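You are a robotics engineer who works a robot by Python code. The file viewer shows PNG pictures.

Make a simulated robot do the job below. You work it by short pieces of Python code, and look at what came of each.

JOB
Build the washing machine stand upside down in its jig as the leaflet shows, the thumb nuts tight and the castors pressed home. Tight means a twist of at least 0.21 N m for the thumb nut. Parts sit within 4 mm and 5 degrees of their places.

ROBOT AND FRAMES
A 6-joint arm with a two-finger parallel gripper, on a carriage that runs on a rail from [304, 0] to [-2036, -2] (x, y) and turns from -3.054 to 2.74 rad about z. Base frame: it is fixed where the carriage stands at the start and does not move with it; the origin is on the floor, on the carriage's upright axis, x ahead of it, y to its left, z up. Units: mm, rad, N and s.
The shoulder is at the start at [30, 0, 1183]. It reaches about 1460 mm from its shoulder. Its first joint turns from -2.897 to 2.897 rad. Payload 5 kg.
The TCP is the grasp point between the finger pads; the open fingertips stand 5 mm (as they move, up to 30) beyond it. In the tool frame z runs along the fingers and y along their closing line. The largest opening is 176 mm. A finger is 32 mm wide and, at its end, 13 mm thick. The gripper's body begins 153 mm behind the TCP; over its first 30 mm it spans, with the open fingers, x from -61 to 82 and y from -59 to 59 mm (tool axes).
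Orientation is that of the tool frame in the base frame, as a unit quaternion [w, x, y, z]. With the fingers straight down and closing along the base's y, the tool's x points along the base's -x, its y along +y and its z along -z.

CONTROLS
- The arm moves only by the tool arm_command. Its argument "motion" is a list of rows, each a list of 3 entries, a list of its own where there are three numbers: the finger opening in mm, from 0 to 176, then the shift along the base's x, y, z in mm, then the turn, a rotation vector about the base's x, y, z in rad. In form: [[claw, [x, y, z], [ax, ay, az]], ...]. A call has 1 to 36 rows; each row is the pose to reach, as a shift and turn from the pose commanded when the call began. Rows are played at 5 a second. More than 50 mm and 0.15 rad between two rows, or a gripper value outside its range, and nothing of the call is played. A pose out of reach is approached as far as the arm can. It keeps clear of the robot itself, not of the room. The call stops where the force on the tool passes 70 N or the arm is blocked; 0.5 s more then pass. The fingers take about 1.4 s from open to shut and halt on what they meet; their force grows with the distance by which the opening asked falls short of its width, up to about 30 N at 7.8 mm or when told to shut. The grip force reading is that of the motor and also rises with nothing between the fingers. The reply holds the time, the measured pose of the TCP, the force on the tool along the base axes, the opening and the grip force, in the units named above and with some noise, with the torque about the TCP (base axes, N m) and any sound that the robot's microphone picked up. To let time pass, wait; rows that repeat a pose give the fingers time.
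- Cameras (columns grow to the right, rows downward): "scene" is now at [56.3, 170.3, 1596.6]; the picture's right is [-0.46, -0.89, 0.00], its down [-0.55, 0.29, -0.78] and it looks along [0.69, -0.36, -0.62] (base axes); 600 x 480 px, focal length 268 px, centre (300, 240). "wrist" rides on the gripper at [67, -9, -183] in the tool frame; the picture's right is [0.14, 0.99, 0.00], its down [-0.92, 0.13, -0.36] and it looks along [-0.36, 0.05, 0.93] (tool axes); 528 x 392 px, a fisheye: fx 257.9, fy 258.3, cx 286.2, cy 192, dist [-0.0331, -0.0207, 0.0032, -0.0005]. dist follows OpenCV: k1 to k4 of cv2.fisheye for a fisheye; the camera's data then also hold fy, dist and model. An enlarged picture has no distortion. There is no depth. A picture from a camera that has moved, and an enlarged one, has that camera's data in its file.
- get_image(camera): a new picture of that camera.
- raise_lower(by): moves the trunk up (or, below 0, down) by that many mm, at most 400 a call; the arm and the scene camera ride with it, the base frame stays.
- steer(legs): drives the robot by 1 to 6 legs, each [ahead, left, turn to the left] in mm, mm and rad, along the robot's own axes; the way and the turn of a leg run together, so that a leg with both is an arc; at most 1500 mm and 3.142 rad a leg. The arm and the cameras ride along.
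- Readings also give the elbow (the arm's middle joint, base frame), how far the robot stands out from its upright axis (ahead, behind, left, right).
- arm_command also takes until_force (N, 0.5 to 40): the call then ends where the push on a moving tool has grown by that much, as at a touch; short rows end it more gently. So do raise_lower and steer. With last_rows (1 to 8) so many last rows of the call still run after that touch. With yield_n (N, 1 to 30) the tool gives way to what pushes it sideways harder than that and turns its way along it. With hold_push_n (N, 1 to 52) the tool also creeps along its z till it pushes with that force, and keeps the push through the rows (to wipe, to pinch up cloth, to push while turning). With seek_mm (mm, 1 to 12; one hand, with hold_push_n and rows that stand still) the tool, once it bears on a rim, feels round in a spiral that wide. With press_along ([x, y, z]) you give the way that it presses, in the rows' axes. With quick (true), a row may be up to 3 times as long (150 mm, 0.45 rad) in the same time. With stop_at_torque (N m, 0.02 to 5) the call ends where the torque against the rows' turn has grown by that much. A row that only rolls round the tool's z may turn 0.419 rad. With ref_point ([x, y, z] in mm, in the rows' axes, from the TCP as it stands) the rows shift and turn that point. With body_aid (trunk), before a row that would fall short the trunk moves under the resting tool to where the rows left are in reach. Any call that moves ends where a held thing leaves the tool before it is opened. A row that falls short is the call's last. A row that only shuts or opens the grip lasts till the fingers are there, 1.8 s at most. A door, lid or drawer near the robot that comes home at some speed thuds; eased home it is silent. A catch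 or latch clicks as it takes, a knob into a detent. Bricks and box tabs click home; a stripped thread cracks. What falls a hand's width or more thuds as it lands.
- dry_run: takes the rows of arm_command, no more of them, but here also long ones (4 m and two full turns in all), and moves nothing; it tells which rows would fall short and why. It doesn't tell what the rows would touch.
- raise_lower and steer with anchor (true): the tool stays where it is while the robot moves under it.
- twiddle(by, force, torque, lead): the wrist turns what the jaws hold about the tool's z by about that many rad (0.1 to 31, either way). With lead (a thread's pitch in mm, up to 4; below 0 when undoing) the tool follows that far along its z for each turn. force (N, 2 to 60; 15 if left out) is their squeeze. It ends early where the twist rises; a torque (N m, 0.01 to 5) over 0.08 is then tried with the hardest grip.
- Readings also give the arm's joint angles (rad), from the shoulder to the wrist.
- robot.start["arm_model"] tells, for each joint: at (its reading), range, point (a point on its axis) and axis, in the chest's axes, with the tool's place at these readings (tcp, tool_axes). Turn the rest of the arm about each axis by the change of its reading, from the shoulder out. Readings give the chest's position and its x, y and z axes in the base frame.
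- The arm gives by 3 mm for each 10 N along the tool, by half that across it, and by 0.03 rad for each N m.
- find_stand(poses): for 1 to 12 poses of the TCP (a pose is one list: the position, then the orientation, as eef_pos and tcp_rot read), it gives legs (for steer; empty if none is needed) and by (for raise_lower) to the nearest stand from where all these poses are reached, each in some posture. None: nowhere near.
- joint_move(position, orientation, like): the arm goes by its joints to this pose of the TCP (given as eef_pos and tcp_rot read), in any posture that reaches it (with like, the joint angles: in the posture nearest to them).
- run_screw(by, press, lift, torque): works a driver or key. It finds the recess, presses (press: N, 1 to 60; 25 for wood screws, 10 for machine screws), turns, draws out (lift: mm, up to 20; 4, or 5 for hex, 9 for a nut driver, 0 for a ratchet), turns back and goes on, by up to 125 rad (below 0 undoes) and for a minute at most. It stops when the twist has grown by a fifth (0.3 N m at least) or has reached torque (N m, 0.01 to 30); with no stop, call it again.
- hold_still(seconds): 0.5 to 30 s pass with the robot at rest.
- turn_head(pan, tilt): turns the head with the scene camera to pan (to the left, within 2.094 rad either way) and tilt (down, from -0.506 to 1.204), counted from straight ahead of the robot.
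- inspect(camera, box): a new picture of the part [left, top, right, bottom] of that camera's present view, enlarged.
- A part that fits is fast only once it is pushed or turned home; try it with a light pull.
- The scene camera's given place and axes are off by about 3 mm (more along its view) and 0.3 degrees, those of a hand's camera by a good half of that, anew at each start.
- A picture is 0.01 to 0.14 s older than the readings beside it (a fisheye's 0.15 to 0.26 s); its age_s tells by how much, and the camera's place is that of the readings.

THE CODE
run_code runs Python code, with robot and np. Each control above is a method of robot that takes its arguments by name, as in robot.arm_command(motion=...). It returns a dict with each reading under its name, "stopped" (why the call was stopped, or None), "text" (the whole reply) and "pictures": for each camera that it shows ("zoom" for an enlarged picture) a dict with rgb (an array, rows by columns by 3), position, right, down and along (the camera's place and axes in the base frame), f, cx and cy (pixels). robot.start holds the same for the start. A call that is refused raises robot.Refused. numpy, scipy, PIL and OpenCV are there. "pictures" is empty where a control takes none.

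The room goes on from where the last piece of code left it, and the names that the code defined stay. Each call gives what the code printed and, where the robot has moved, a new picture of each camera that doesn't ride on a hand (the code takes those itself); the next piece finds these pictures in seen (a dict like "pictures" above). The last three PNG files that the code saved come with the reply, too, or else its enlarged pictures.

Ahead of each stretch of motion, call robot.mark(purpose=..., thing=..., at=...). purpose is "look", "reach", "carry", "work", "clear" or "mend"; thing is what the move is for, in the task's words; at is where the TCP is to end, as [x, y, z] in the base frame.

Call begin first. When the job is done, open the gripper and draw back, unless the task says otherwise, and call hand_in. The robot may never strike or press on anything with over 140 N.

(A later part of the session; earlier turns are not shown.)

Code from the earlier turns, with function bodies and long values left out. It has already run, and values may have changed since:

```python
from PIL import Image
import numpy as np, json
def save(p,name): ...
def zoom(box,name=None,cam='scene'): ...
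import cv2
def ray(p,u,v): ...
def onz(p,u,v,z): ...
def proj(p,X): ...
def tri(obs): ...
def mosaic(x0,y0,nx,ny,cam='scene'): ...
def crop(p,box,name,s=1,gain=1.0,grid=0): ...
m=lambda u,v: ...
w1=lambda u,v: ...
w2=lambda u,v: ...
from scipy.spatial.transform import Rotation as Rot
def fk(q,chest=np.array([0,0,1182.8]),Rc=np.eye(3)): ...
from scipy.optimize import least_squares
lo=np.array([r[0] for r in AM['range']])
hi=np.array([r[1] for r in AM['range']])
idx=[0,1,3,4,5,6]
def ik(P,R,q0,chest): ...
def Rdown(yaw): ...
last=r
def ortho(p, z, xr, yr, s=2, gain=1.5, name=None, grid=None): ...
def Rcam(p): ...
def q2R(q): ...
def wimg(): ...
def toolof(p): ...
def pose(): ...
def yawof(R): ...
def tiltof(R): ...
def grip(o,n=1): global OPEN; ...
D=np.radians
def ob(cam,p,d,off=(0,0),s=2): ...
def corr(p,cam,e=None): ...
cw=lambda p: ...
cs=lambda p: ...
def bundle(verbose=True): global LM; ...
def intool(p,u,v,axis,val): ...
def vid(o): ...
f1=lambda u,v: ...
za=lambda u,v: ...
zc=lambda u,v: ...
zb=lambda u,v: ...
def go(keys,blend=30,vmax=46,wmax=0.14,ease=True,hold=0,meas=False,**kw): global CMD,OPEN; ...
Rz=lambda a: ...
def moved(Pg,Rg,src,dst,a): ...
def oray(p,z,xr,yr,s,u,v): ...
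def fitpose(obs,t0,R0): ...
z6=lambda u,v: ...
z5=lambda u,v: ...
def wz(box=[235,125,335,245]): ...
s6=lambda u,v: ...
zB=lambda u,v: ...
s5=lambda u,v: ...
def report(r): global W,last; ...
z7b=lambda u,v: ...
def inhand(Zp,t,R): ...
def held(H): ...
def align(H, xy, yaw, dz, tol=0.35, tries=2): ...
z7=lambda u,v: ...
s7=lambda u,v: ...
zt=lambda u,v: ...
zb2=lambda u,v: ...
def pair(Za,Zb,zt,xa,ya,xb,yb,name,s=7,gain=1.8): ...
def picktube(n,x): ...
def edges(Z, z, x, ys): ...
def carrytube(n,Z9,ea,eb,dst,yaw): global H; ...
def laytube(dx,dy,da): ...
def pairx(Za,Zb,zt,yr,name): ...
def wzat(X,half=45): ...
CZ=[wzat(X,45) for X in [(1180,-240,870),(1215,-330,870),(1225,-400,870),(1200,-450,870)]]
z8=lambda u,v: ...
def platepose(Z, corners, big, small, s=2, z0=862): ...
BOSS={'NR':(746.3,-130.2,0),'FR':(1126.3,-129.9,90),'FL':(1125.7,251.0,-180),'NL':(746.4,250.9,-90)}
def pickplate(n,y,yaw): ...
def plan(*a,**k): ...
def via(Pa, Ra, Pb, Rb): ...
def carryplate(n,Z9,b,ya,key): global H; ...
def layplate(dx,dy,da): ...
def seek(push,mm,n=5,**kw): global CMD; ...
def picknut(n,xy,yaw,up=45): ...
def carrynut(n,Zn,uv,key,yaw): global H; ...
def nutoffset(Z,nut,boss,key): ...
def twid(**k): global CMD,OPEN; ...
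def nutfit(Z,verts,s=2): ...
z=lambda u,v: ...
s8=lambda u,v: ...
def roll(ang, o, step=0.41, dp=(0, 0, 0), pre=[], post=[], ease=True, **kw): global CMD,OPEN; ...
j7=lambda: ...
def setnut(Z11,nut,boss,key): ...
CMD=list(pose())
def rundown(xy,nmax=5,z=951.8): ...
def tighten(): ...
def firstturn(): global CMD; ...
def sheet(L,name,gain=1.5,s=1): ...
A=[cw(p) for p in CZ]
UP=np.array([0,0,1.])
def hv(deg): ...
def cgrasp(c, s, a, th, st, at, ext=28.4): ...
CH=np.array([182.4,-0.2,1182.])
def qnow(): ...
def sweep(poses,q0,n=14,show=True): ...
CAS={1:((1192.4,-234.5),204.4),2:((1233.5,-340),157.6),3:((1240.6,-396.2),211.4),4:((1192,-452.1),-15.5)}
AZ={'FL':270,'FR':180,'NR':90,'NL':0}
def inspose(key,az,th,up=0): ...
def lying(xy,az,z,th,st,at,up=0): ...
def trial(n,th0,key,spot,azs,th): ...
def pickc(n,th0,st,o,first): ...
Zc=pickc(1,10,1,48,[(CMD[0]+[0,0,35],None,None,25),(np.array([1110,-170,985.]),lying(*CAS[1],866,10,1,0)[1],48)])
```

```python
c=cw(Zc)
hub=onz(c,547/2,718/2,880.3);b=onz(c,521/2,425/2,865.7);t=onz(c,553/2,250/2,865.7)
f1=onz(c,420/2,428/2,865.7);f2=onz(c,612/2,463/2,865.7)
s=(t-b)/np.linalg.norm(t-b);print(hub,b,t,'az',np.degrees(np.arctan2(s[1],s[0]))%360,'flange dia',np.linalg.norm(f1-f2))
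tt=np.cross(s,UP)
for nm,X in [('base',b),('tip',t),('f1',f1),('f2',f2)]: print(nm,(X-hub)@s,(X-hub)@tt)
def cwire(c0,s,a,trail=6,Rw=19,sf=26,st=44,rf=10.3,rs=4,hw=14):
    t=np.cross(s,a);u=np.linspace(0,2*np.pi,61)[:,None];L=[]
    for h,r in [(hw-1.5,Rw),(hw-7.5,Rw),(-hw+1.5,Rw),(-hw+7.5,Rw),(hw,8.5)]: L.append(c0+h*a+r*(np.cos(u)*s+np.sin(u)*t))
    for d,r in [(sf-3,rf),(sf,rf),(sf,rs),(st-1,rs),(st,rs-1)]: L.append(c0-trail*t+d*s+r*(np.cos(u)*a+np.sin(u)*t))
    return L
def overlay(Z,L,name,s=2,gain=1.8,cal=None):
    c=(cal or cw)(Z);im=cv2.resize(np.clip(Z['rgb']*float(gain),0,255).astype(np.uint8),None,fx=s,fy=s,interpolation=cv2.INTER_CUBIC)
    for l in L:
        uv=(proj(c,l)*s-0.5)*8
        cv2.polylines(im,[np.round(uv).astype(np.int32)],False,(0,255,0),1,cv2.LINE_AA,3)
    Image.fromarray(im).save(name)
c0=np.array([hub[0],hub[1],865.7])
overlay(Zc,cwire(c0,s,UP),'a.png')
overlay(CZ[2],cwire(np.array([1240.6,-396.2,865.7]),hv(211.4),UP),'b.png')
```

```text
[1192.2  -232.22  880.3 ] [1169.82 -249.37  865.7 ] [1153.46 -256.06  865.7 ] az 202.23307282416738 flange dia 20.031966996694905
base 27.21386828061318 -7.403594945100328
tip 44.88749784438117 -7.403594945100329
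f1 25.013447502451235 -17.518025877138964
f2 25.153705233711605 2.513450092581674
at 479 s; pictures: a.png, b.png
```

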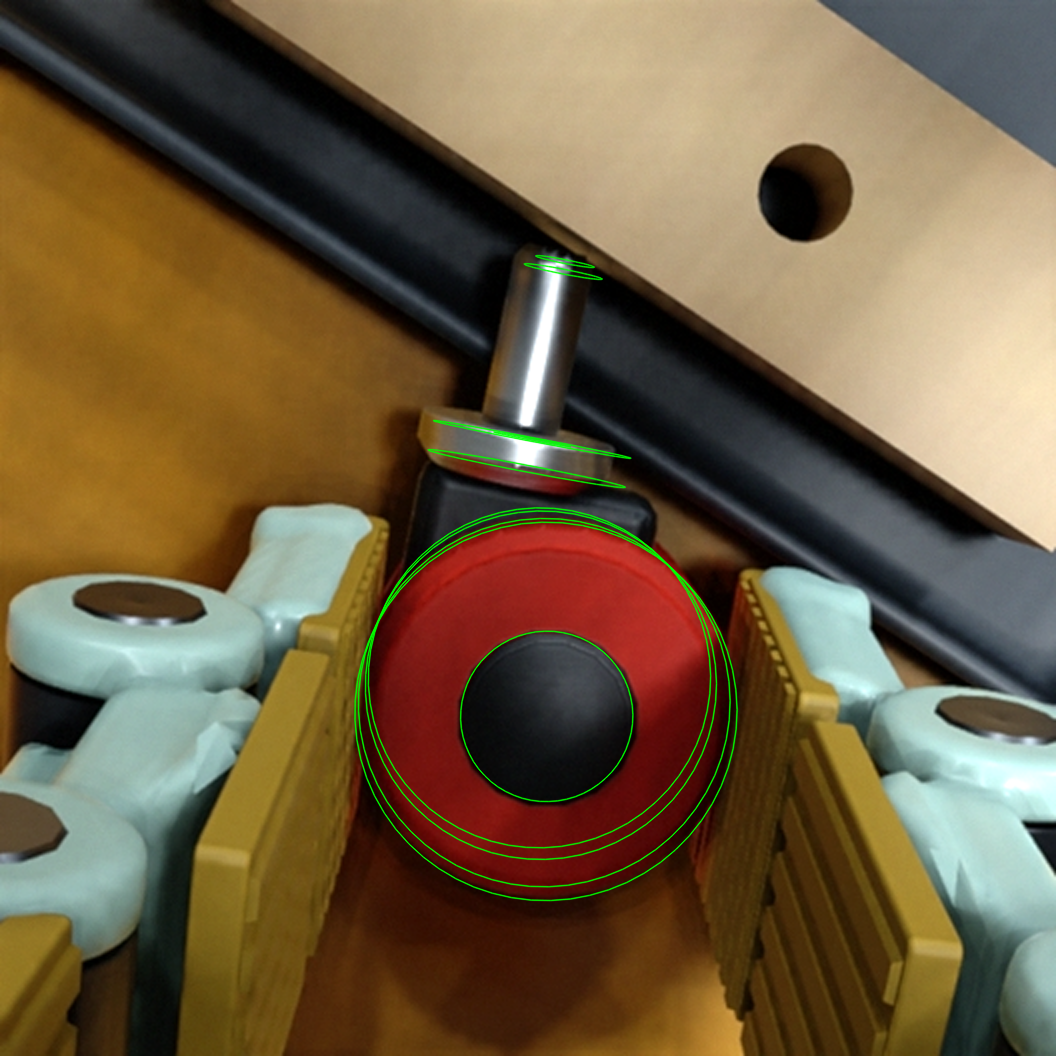

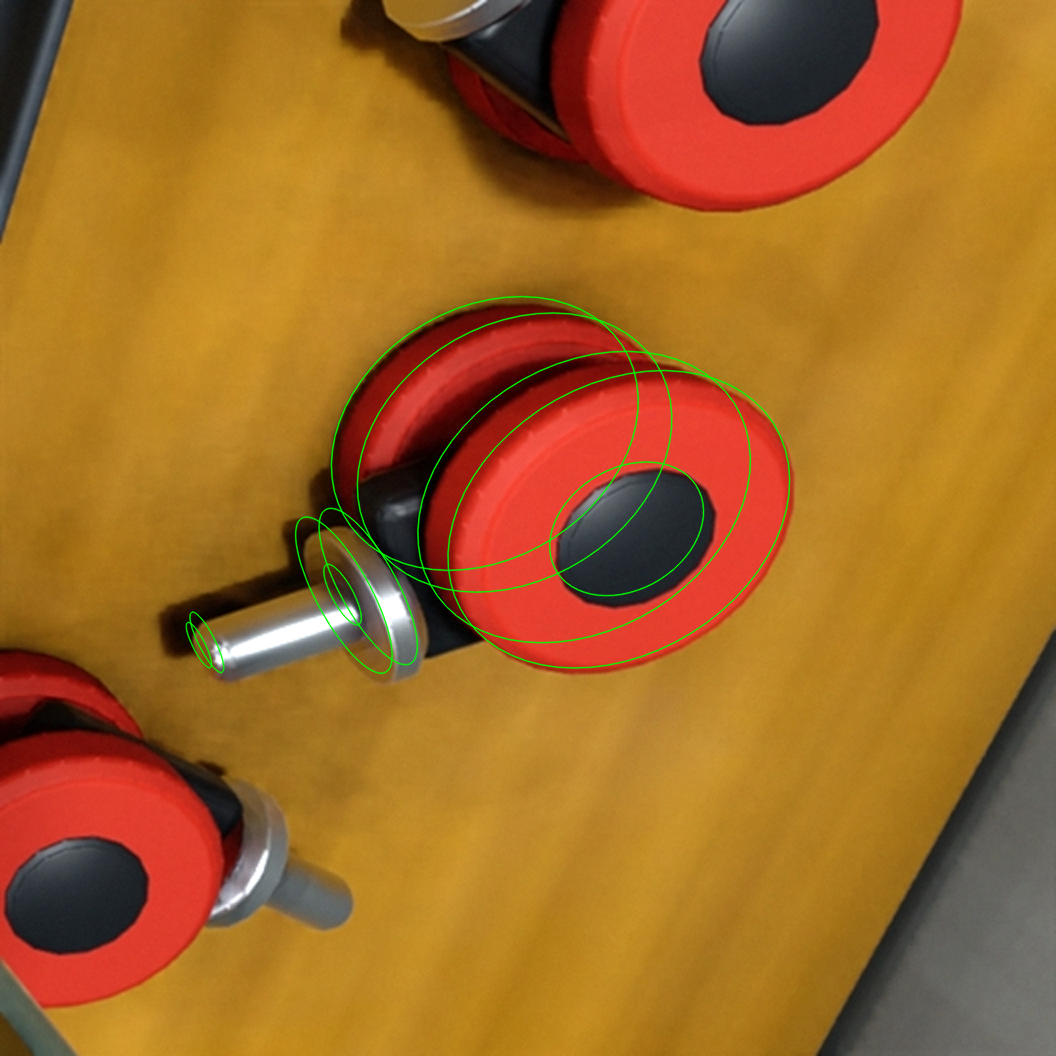

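```python
cwire.__defaults__=(7.4,18.7,26.8,45,10,4,14)
def cframe(s,a): return np.c_[s,np.cross(a,s),a]
def toolfor(H,c,Rc):
    R=Rc@H[1].T;return np.array(c,float)-R@H[0],R
H=inhand(Zc,c0,cframe(s,UP));print(H[0])
def laydown(n,spot,az,up=45):
    P,R=toolfor(H,[spot[0],spot[1],870.2],cframe(hv(az),UP))
    robot.mark(purpose='carry',thing='castor %d'%n,at=P.round().tolist())
    go([(CMD[0]+[0,0,up],None,None,20),(P+[0,0,40],R,None),(P+[0,0,5],None,None,15)],blend=18)
    go([(P+[0,0,-4],None,None)],vmax=4,ease=False,until_force=2)
    print('castor',held(H)[0])
    Z=wz([225,100,345,220]);c,Rc=held(H);overlay(Z,cwire(c,Rc[:,0],Rc[:,2]),'a.png');return Z
Zd=laydown(1,(890,-410),215)
```

```text
[ 0.04  0.1  28.12]
t 482.3 P [ 893.86 -405.07  903.34] yaw 37.91 tilt [-6.23  7.89] F [0.2, 0.1, -0.6] T [0.0, 0.02, 0.0] open 37.6 grip 24.3 stop  []
   err [-0.11  2.03  0.45] [-0.14 -0.03  0.17]
t 483.5 P [ 893.9  -404.19  898.85] yaw 38.01 tilt [-6.17  7.94] F [0.0, 0.3, -0.7] T [0.01, 0.0, 0.01] open 37.6 grip 24.2 stop stopped in row 3: the force on the tool changed by as much as was asked; the commanded pos []
   err [0. 0. 0.] [0. 0. 0.]
castor [ 889.94 -407.14  871.16]
at 483 s; pictures: scene, a.png
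```

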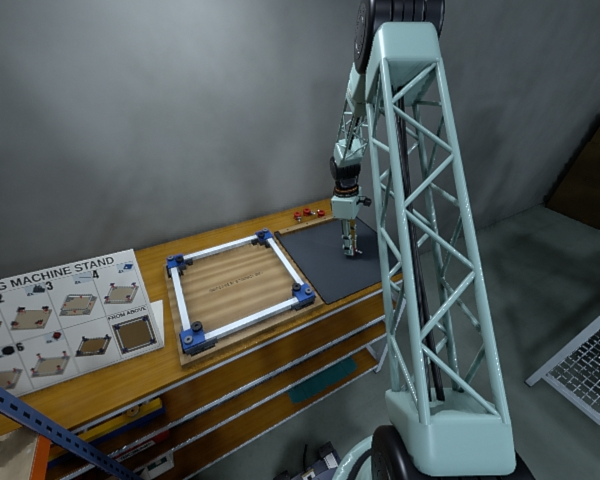

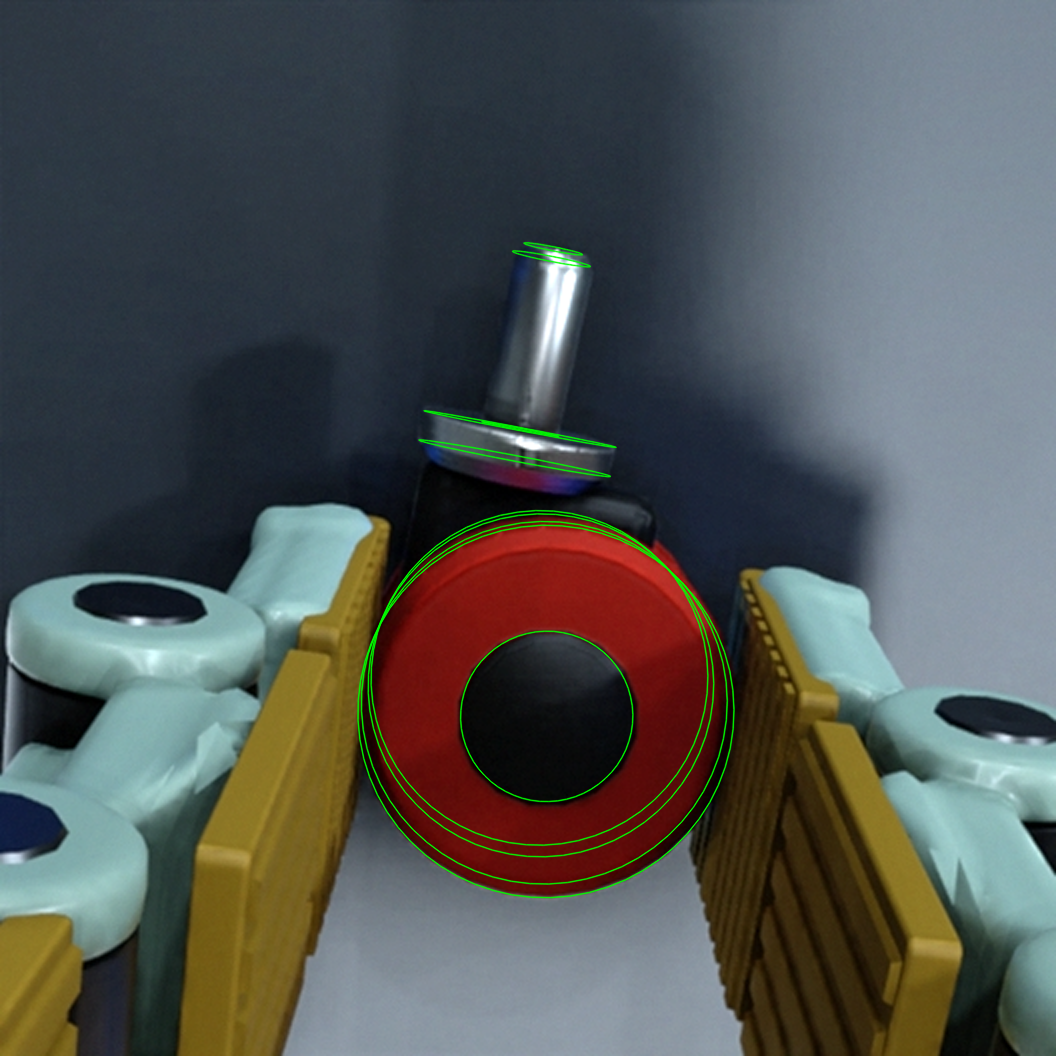

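```python
def regrip(n,th0,th,st0,at=4,st=8):
    global CL
    c,Rc=held(H);s=Rc[:,0].copy();s[2]=0;s/=np.linalg.norm(s);CL=(c,s)
    P,R=cgrasp(c,s,UP,th,st,at)
    robot.mark(purpose='reach',thing='castor %d'%n,at=P.round().tolist())
    grip(52)
    ks=[(*cgrasp(c,s,UP,th0+(th-th0)*f,st0+(st-st0)*f,1+(at-1)*min(1,f*1.4)+2*np.sin(np.pi*f)),None) for f in (.2,.4,.6,.8,1)]
    go(ks,blend=3,wmax=0.12,hold=1)
    Z=wz([225,100,345,220]);overlay(Z,cwire(c,s,UP),'a.png');return Z
Ze=regrip(1,10,68,1)
```

```text
t 484.2 P [ 893.9  -404.16  898.85] yaw 38.01 tilt [-6.16  7.94] F [-0.5, 1.3, -0.5] T [0.01, 0.0, -0.02] open 51.9 grip 0.1 stop  ['mean force: [0.41, -0.05, -0.01]']
t 487.0 P [ 904.89 -397.2   883.84] yaw 35.10 tilt [-38.99  55.32] F [-0.1, 0.1, -1.1] T [-0.02, 0.02, -0.03] open 51.9 grip 0.0 stop  []
   err [-0.01 -0.65 -1.97] [ 0.09 -0.33 -0.18]
at 487 s; pictures: scene, a.png
```

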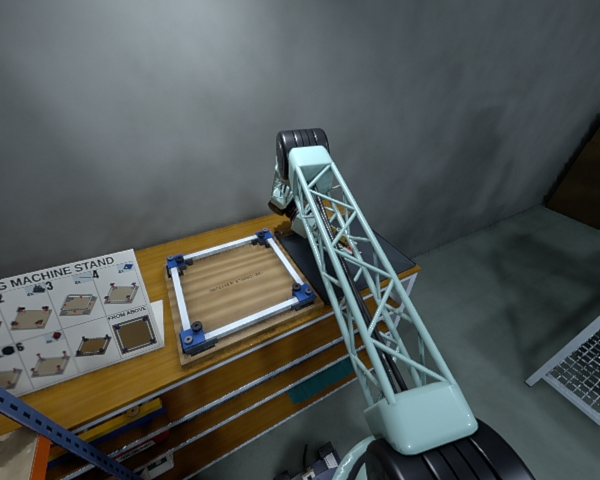

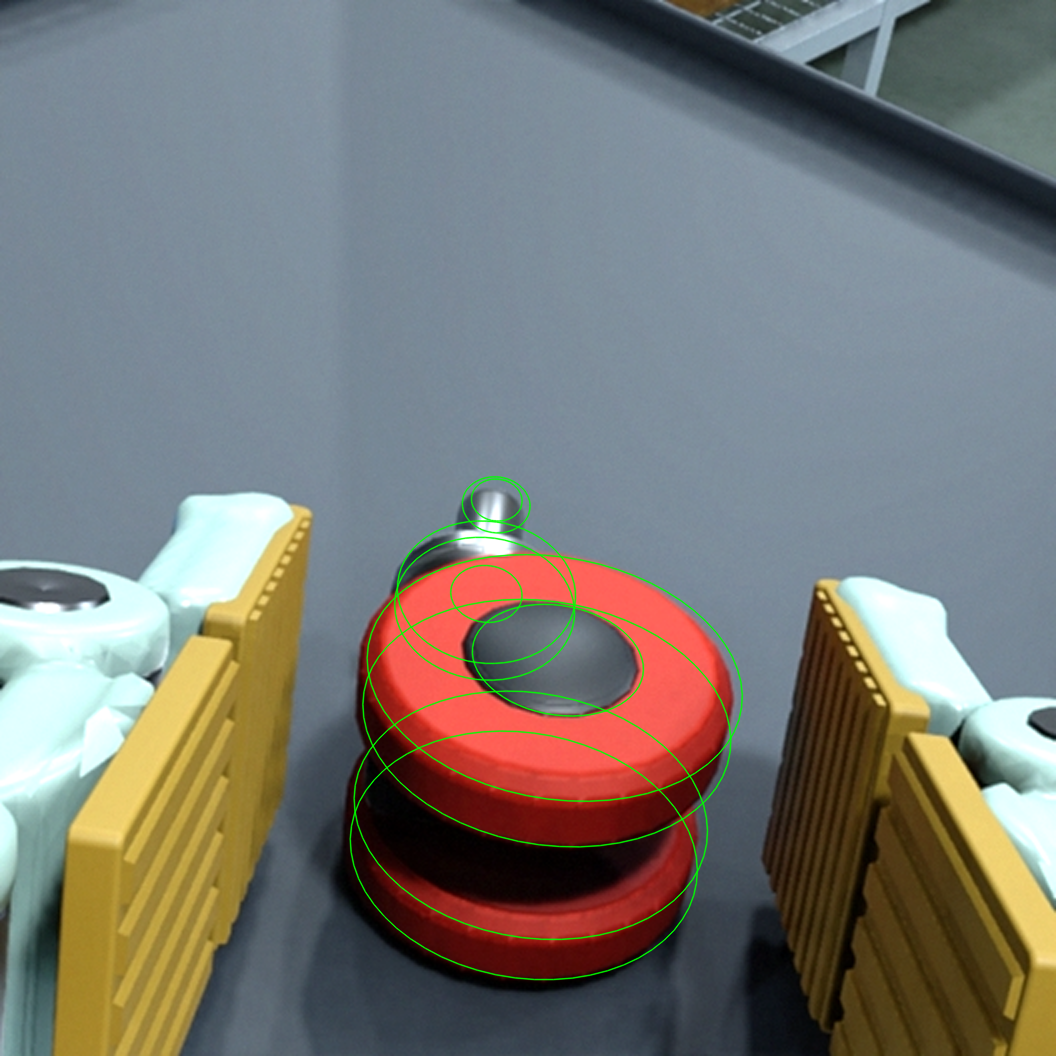

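```python
grip(27)
Zg=wz([245,135,325,215]);c,s=CL
overlay(Zg,cwire(c,s,UP),'a.png');crop(Zg,(0,0,528,528),'b.png',2,1.6)
```

```text
t 487.7 P [ 905.36 -397.44  883.79] yaw 35.10 tilt [-39.01  55.33] F [0.3, -0.7, -0.2] T [0.02, 0.01, -0.02] open 37.9 grip 28.9 stop  ['mean force: [-0.06, -0.08, 0.32]']
at 488 s; pictures: scene, a.png, b.png
```

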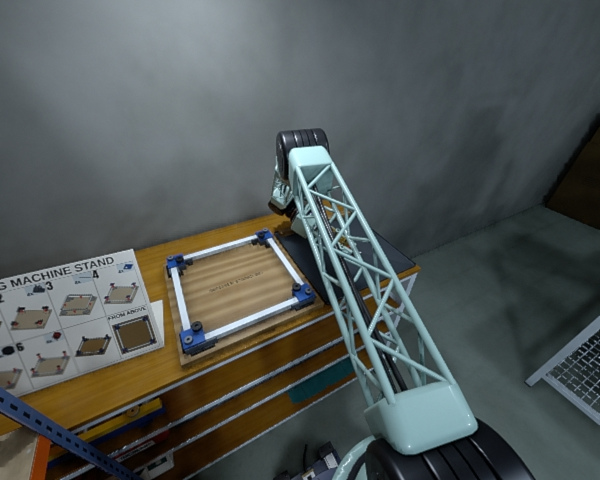

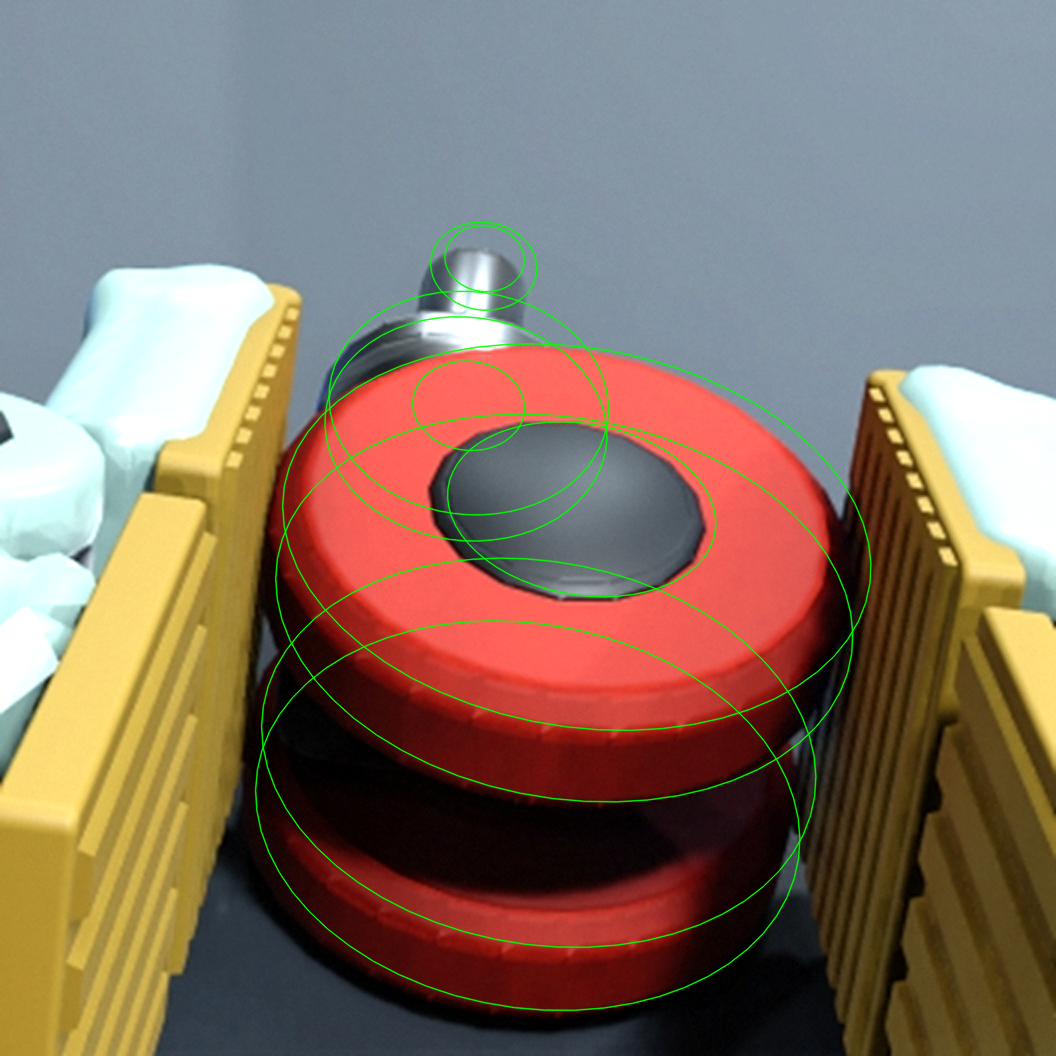

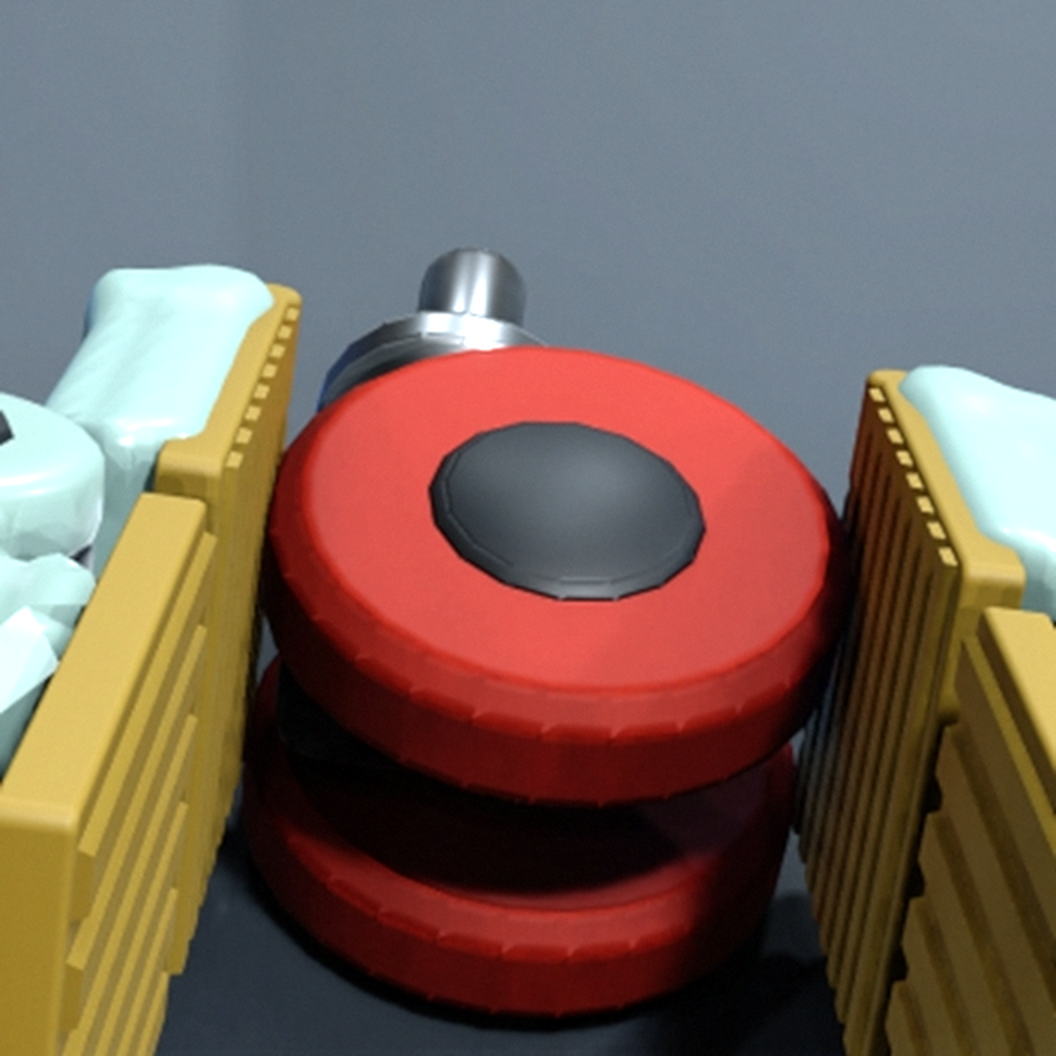

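```python
U=np.linspace(0,2*np.pi,721)[:,None]
def circ(c,Rc,kind,sh):
    s,n,a=Rc.T;t=-n
    h,r={'cap':(sh['hc'],sh['rc']),'face':(sh['hf'],sh['rfa']),'t1':(sh['h1'],sh['Rw']),'t2':(sh['h2'],sh['Rw']),'b2':(-sh['h2'],sh['Rw']),'b1':(-sh['h1'],sh['Rw'])}.get(kind,(None,None))
    if h is not None: return c+h*a+r*(np.cos(U)*s+np.sin(U)*t)
    d,r={'fl':(sh['sf'],10),'flb':(sh['sf']-3,10),'tip':(sh['st']-1.2,3.9)}[kind]
    return c-sh['tr']*t+d*s+r*(np.cos(U)*a+np.sin(U)*t)
def cres(c_,c,Rc,pts,sh,sc=2):
    out=[];k=np.linalg.norm(c-c_['position'])/c_['f']
    for kind,L in pts.items():
        uv=proj(c_,circ(c,Rc,kind,sh));cen=uv.mean(0)
        for p in L:
            p=np.array(p)/sc;d=np.linalg.norm(uv-p,axis=1);i=d.argmin();j=min(i,len(uv)-2)
            tg=uv[j+1]-uv[j];nn=np.array([tg[1],-tg[0]])/np.linalg.norm(tg);nn*=np.sign(nn@(uv[i]-cen))
            out.append((p-uv[i])@nn*k)
    return np.array(out)
SH=dict(hc=14,rc=8.5,hf=14,rfa=16.5,h1=12.5,h2=6.5,Rw=18.7,sf=26.8,st=45,tr=7.4)
pts={'cap':[(430,492),(705,525),(560,422),(590,600),(465,440),(680,575),(650,445),(480,568)],
'face':[(310,490),(828,545),(590,688),(400,630),(760,645)],
't1':[(600,733),(480,715),(400,680),(700,722),(770,690)],'t2':[(590,804),(490,790),(400,750),(700,790)],
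'b2':[(570,948),(460,936),(660,938),(380,905)],'b1':[(560,1016),(440,1000),(660,1005)],
'fl':[(455,313),(400,320),(360,340),(510,324)],'tip':[(472,247),(440,258),(505,258)]}
cg=cw(Zg);c,s=CL;R0=cframe(s,UP);keys=['hc','rc','hf','rfa','h1','h2','Rw']
def f(x):
    sh=dict(SH);sh.update(zip(keys,x[6:]));Rc=R0@Rot.from_rotvec(x[3:6]).as_matrix()
    return np.r_[cres(cg,c+R0@x[:3],Rc,pts,sh)/0.15,x[:3]/1.5,x[3:6]/D(3),(x[6:]-[SH[k] for k in keys])/1.5,(sh['hc']-sh['hf'])/0.5]
r=least_squares(f,np.r_[np.zeros(6),[SH[k] for k in keys]],diff_step=None,x_scale=[1,1,1,.02,.02,.02]+[1]*7)
print(r.x[:3],np.degrees(r.x[3:6]),dict(zip(keys,r.x[6:].round(2))),np.round(r.fun*0.15,2))
J=r.jac;print('sd',np.sqrt(np.diag(np.linalg.inv(J.T@J)))[:6]*[1,1,1,57,57,57])
```

```text
[-0.39  0.46 -1.09] [-0.96  0.98  0.1 ] {'hc': np.float64(15.03), 'rc': np.float64(8.81), 'hf': np.float64(14.68), 'rfa': np.float64(16.36), 'h1': np.float64(12.53), 'h2': np.float64(6.52), 'Rw': np.float64(17.95)} [ 0.08 -0.3  -0.01  0.08  0.18  0.04  0.04 -0.04 -0.    0.04  0.15  0.03 -0.19  0.15  0.11 -0.04  0.18 -0.05  0.02 -0.11 -0.49  0.16 -0.24 -0.13 -0.01 -0.05  0.    0.04
  0.43 -0.08 -0.    0.05 -0.13  0.08 -0.05  0.03 -0.04  0.05 -0.11 -0.05  0.05  0.01  0.1   0.03  0.07 -0.01  0.    0.   -0.07  0.1 ]
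sd [1.1  0.14 0.85 0.43 0.31 0.35]
at 488 s; pictures: none, as the robot has not moved
```

```python
SH.update(zip(keys,r.x[6:]));H=inhand(Zg,c+R0@r.x[:3],R0@Rot.from_rotvec(r.x[3:6]).as_matrix());print(H);H1=H
cwire.__defaults__=(7.4,18,26.8,45,10,4,14)
def target(key,tipz,az=None):
    a=hv(AZ[key] if az is None else az);s=-UP;t=np.cross(s,a)
    return toolfor(H,np.array([BOSS[key][0],BOSS[key][1],tipz+45.])+7.4*t,cframe(s,a))
def carrykeys(key,f=0.15,up=70):
    Pa,Ra=CMD;Pb,Rb=target(key,926)
    rv=Rot.from_matrix(Rb@Ra.T).as_rotvec()
    return [(Pa+[0,0,14],Ra,None,14),(Pa+[0,0,up],Rot.from_rotvec(rv*f).as_matrix()@Ra,None,30),(Pb+[0,0,36],Rb,None),(Pb,Rb,None,14)]
ks=carrykeys('FR');print(sweep([tuple(CMD)]+[k[:2] for k in ks],qnow())[1:])
def tipof():
    c,Rc=held(H);return c+45*Rc[:,0]+7.4*Rc[:,1]
def look(name='a.png'):
    Z=wz([240,120,330,210]);c,Rc=held(H);overlay(Z,cwire(c,Rc[:,0],Rc[:,2])[5:],name,gain=2);print('tip',tipof(),'stem tilt',np.degrees(Rc[:2,0]));return Z
robot.mark(purpose='carry',thing='castor 1',at=ks[-1][0].round().tolist())
go(ks,blend=20,hold=2)
Zh=look()
```

```text
(array([-5.94,  0.5 , 21.68]), array([[ 0.36, -0.02,  0.93],
       [-0.  , -1.  , -0.02],
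       [ 0.93,  0.  , -0.36]]))
   [ 0.23  1.24  1.19 -0.77  1.69 -0.51] err 0.0
   [ 0.26  1.07  1.29 -0.66  1.54 -0.47] err 0.0
   [ 0.15  0.68  1.74  0.15  0.36 -0.27] err 0.0
   [ 0.15  0.72  1.75  0.18  0.3  -0.3 ] err 0.0
(np.float64(6.177514750791674e-12), array([0.14, 0.61, 0.57, 0.95, 1.4 , 0.36]), np.float64(0.30442271353691613), array([2.6 , 0.8 , 0.81, 2.09, 0.32, 2.49]))
t 491.6 P [1113.95 -124.4   986.64] yaw -1.02 tilt [ -0.26 -21.27] F [-0.2, 0.1, -0.8] T [-0.03, 0.03, 0.03] open 37.9 grip 29.5 stop  ['mean force: [0.26, -0.31, -0.85]']
   err [ 1.07 -1.58 -2.4 ] [-0.15  0.04  0.05]
tip [1127.33 -131.63  923.61] stem tilt [-0.04 -0.15]
at 492 s; pictures: scene, a.png
```

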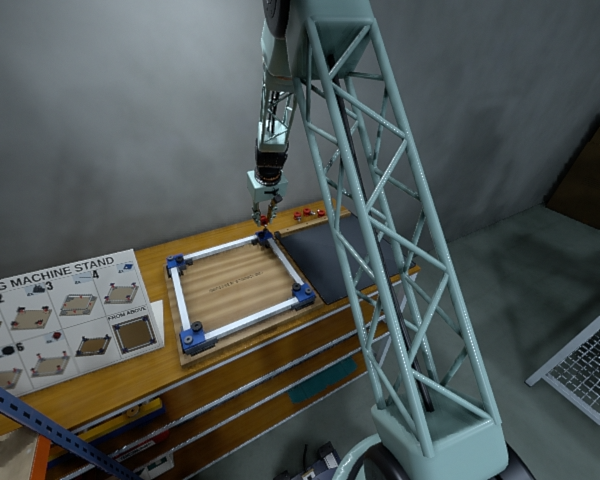

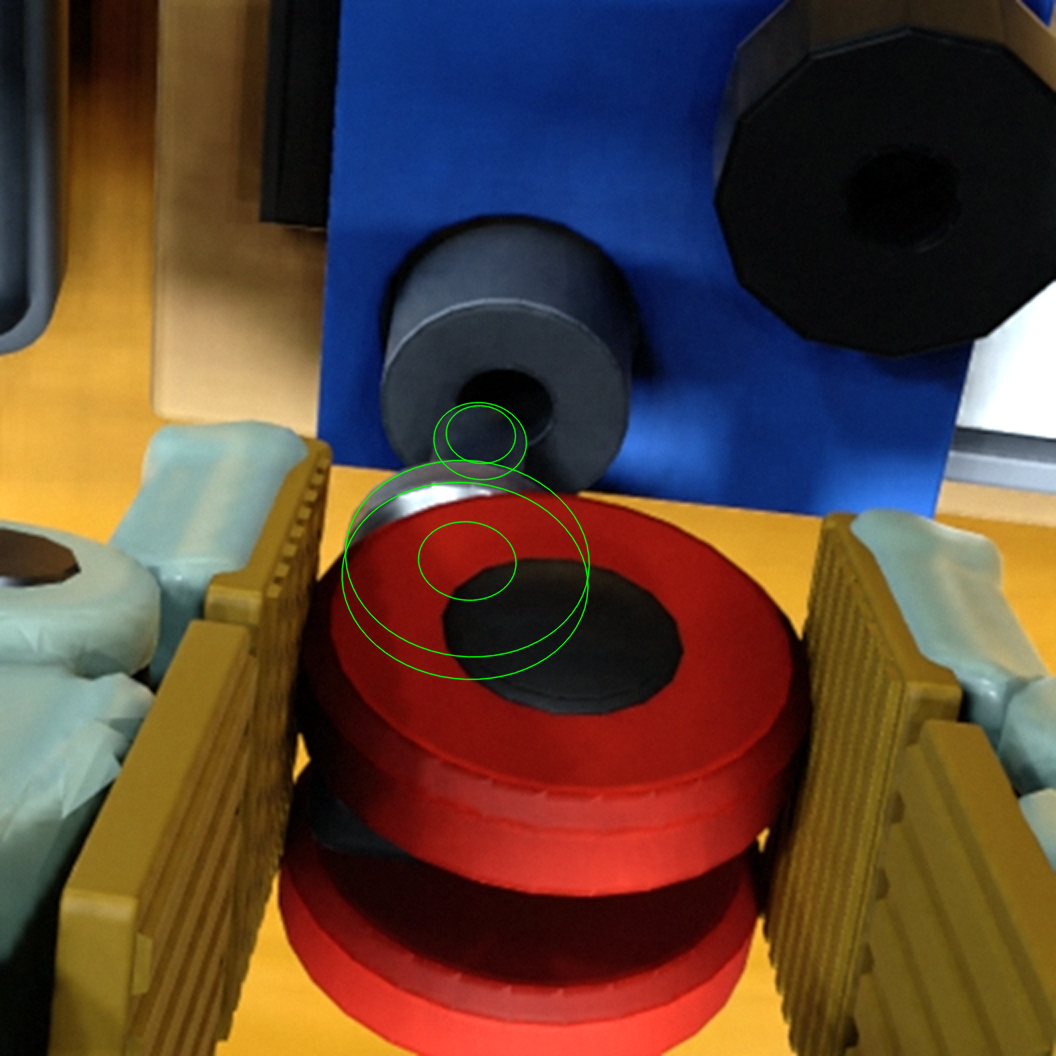

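```python
def enter(Z,uv,n,deep=17):
    hole=onz(cw(Z),uv[0]/2,uv[1]/2,920);tp=tipof();d=hole-tp;print('hole',hole,'d',d);assert np.abs(d[:2]).max()<5
    p=CMD[0]+[d[0],d[1],0]
    robot.mark(purpose='work',thing='castor %d'%n,at=(p+[0,0,d[2]-18]).round().tolist())
    r=go([(p+[0,0,-1],None,None,2.5),(p+[0,0,d[2]-deep],None,None)],vmax=3,blend=0.5,ease=False,until_force=4)
    return look()
Zi=enter(Zh,(506.5,406),1)
```

```text
hole [1126.47 -129.69  920.  ] d [-0.85  1.94 -3.61]
t 493.7 P [1111.59 -123.07  966.96] yaw -0.93 tilt [ -0.72 -21.53] F [-0.9, 2.3, 0.5] T [-0.27, -0.14, -0.02] open 37.9 grip 29.4 stop  ['heard: snap']
   err [-0.44 -2.18 -1.47] [-0.65 -0.21  0.14]
tip [1125.26 -130.82  904.05] stem tilt [ 0.21 -0.65]
at 494 s; pictures: scene, a.png
```

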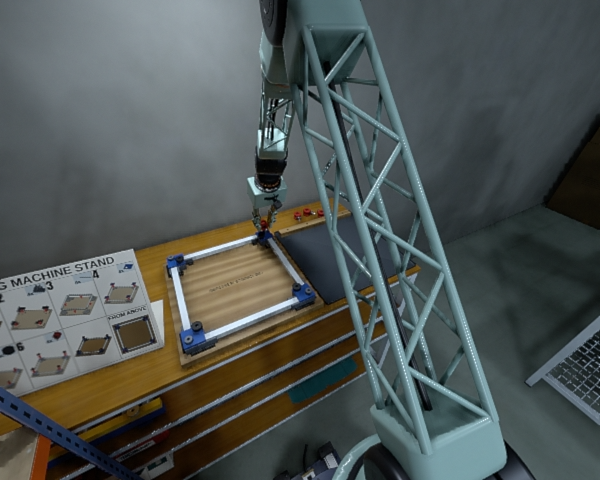

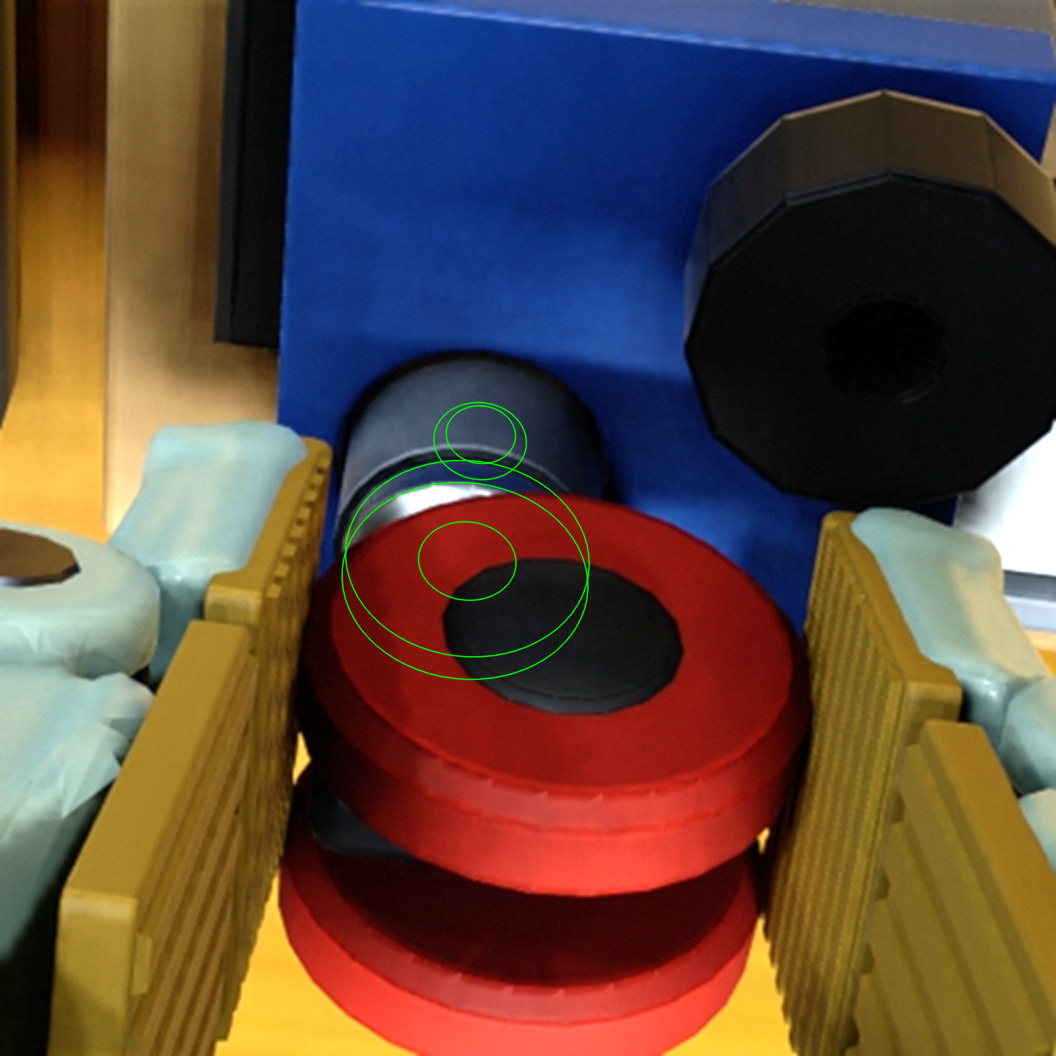

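```python
z0=tipof()[2]
r=go([(CMD[0]+[0,0,-11],None,None)],vmax=2,ease=False,until_force=20)
print(r['text']);Zi=look();print('sank',z0-tipof()[2])
```

```text
t 495.6 P [1110.23 -121.97  966.16] yaw -0.79 tilt [ -0.13 -22.07] F [-2.3, 3.3, 2.4] T [-0.03, -0.01, 0.0] open 37.9 grip 29.5 stop stopped in row 6: the force on the tool changed by as much as was asked; the commanded pos []
   err [0. 0. 0.] [0. 0. 0.]
clock: 495.6
eef_pos: [1110.3, -121.8, 966.6]
tcp_rot: [0.191, 0.007, 0.981, -0.001]
contact_force: [-2.3, 3.3, 2.4]
wrist_torque: [-0.03, -0.01, 0.0]
opening: 37.9
grip_force: 29.5
joint angles: [0.152, 0.742, 0.0, 1.778, 0.223, 0.246, -0.347]
elbow: [676.0, -72.5, 1629.9]
joints allow a turn about the tool's z of: [3.316, -2.618]
trunk travel left (down, up): [-150.0, 200.0]
robot x, y, heading: [177.8, -1.0, -0.005]
stands out: [955.0, 2448.0, 359.0, 247.0]
chest position: [182.3, -0.0, 1181.5]
chest axes: [[1.0, -0.0019, 0.0002], [0.0019, 1.0, 0.0], [-0.0002, 0.0, 1.0]]
head pan, tilt: [-0.48, 0.67]
stopped in row 6: the force on the tool changed by as much as was asked; the commanded pose now lies on the row's line, as far along as the tool got
tip [1124.51 -129.08  903.31] stem tilt [ 0.75 -0.1 ]
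sank 0.742833140703965
at 496 s; pictures: scene, a.png
```

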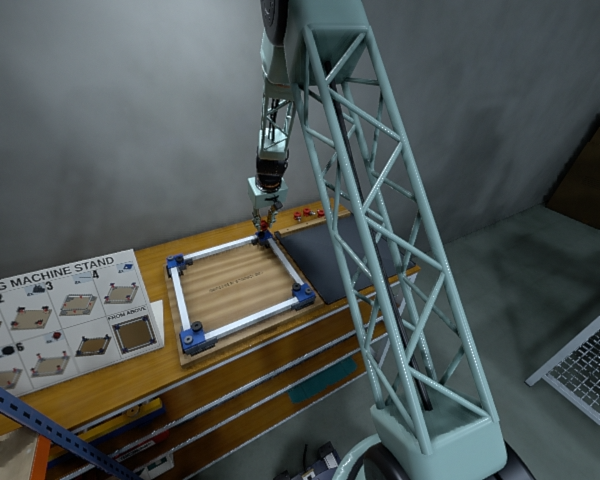

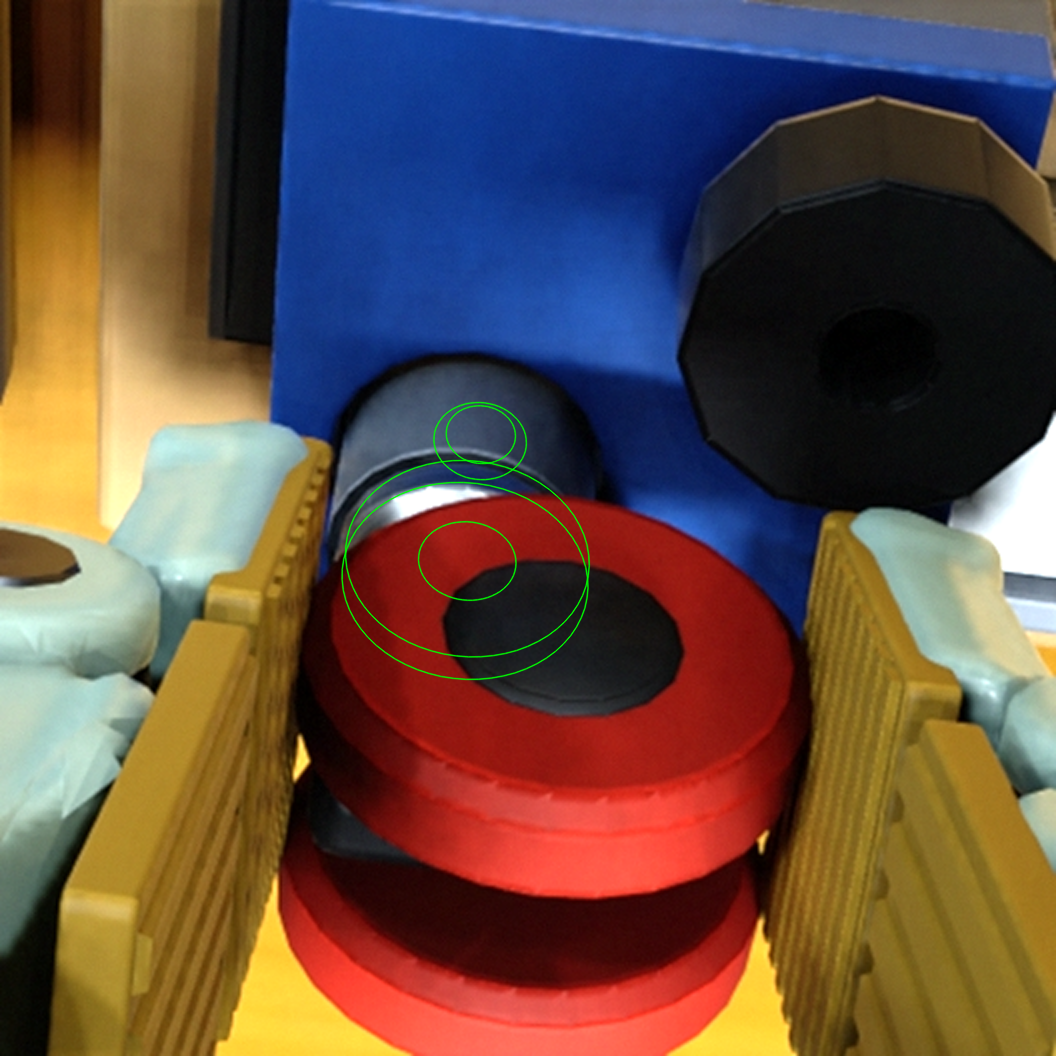

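```python
Z=zoom([245,213,285,245],'b.png');crop(Z,(0,0,600,480),'b.png',1.7,2.2)
z0=tipof()[2]
r=go([(CMD[0]+[0,0,5],None,None)],vmax=1.7,ease=False,until_force=5)
print('rose',tipof()[2]-z0);Zi=look()
```

```text
t 496.8 P [1111.35 -122.49  966.89] yaw -0.76 tilt [ -0.12 -21.6 ] F [-0.9, 3.4, 1.2] T [-0.04, 0.0, 0.03] open 37.9 grip 29.0 stop stopped in row 3: the force on the tool changed by as much as was asked; the commanded pos []
   err [0. 0. 0.] [0. 0. 0.]
rose 0.6205121179136768
tip [1125.12 -129.6   903.93] stem tilt [ 0.29 -0.1 ]
at 497 s; pictures: scene, b.png, a.png
```

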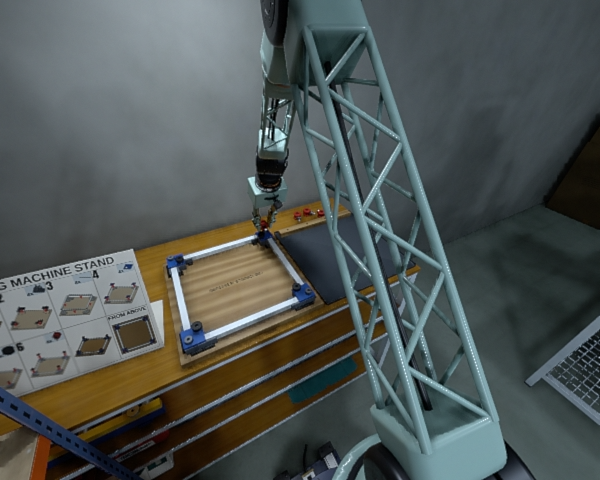

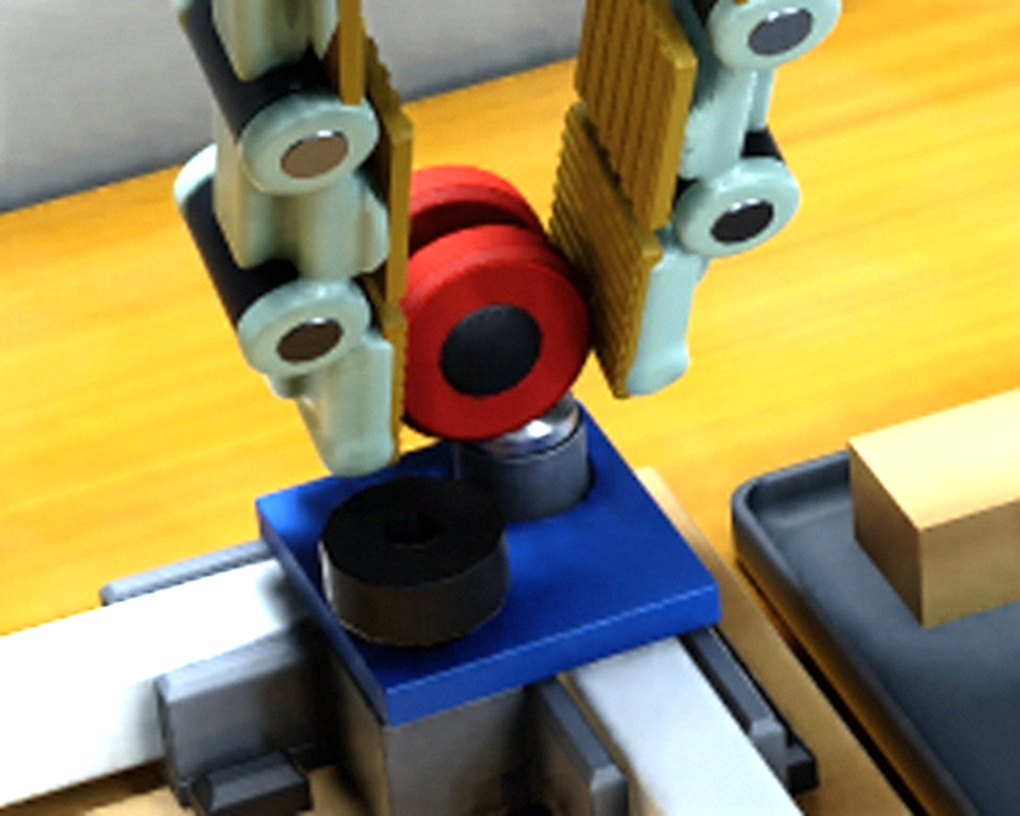

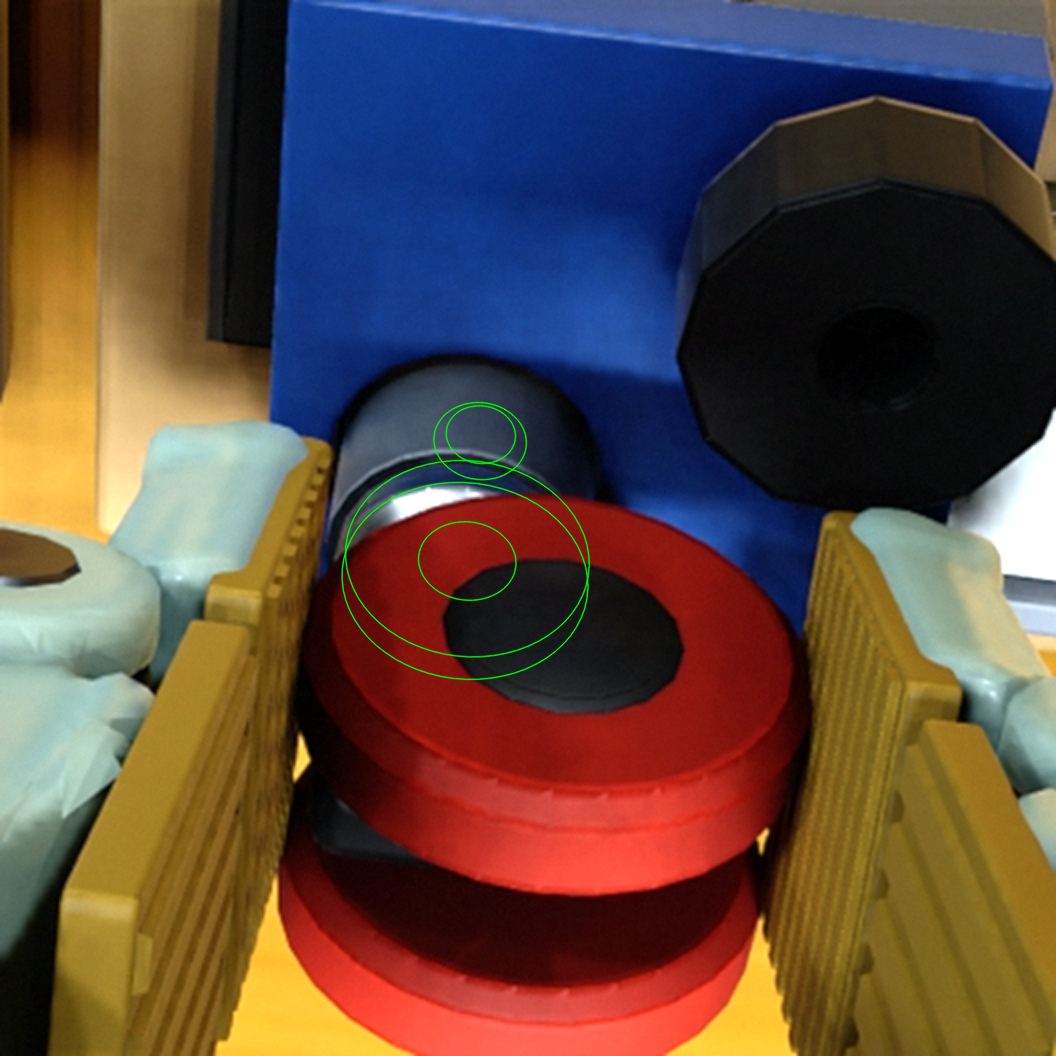

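```python
def leave(n,o=50,d=48):
    p=CMD[0]-CMD[1][:,2]*d
    robot.mark(purpose='clear',thing='castor %d'%n,at=p.round().tolist());grip(o);return [(p,None,None,22)]
Rg=lying(*CAS[2],866,-2,8,0)[1]
k=leave(1)
Zc=pickc(2,-2,8,46,k+[(np.array([1200,-290,990.]),Rg,46)])
```

```text
t 497.6 P [1112.26 -122.17  966.83] yaw -1.32 tilt [ -0.33 -21.62] F [0.7, 0.3, -0.1] T [-0.01, -0.01, 0.0] open 50.1 grip 0.1 stop  ['mean force: [-0.54, 0.74, 0.09]']
t 500.6 P [1225.24 -337.95  893.01] yaw -22.89 tilt [-0.73 -1.4 ] F [0.2, -0.2, 0.0] T [0.01, 0.01, -0.01] open 46.0 grip 0.0 stop  []
   err [ 0.05 -1.38 -1.38] [ 0.05  0.44 -0.49]
t 501.8 P [1225.13 -337.95  893.11] yaw -22.88 tilt [-0.76 -1.4 ] F [0.2, 0.1, -0.4] T [0.01, -0.01, -0.01] open 37.6 grip 28.9 stop  ['mean force: [-0.07, 0.07, 0.13]']
at 502 s; pictures: scene, a.png
```

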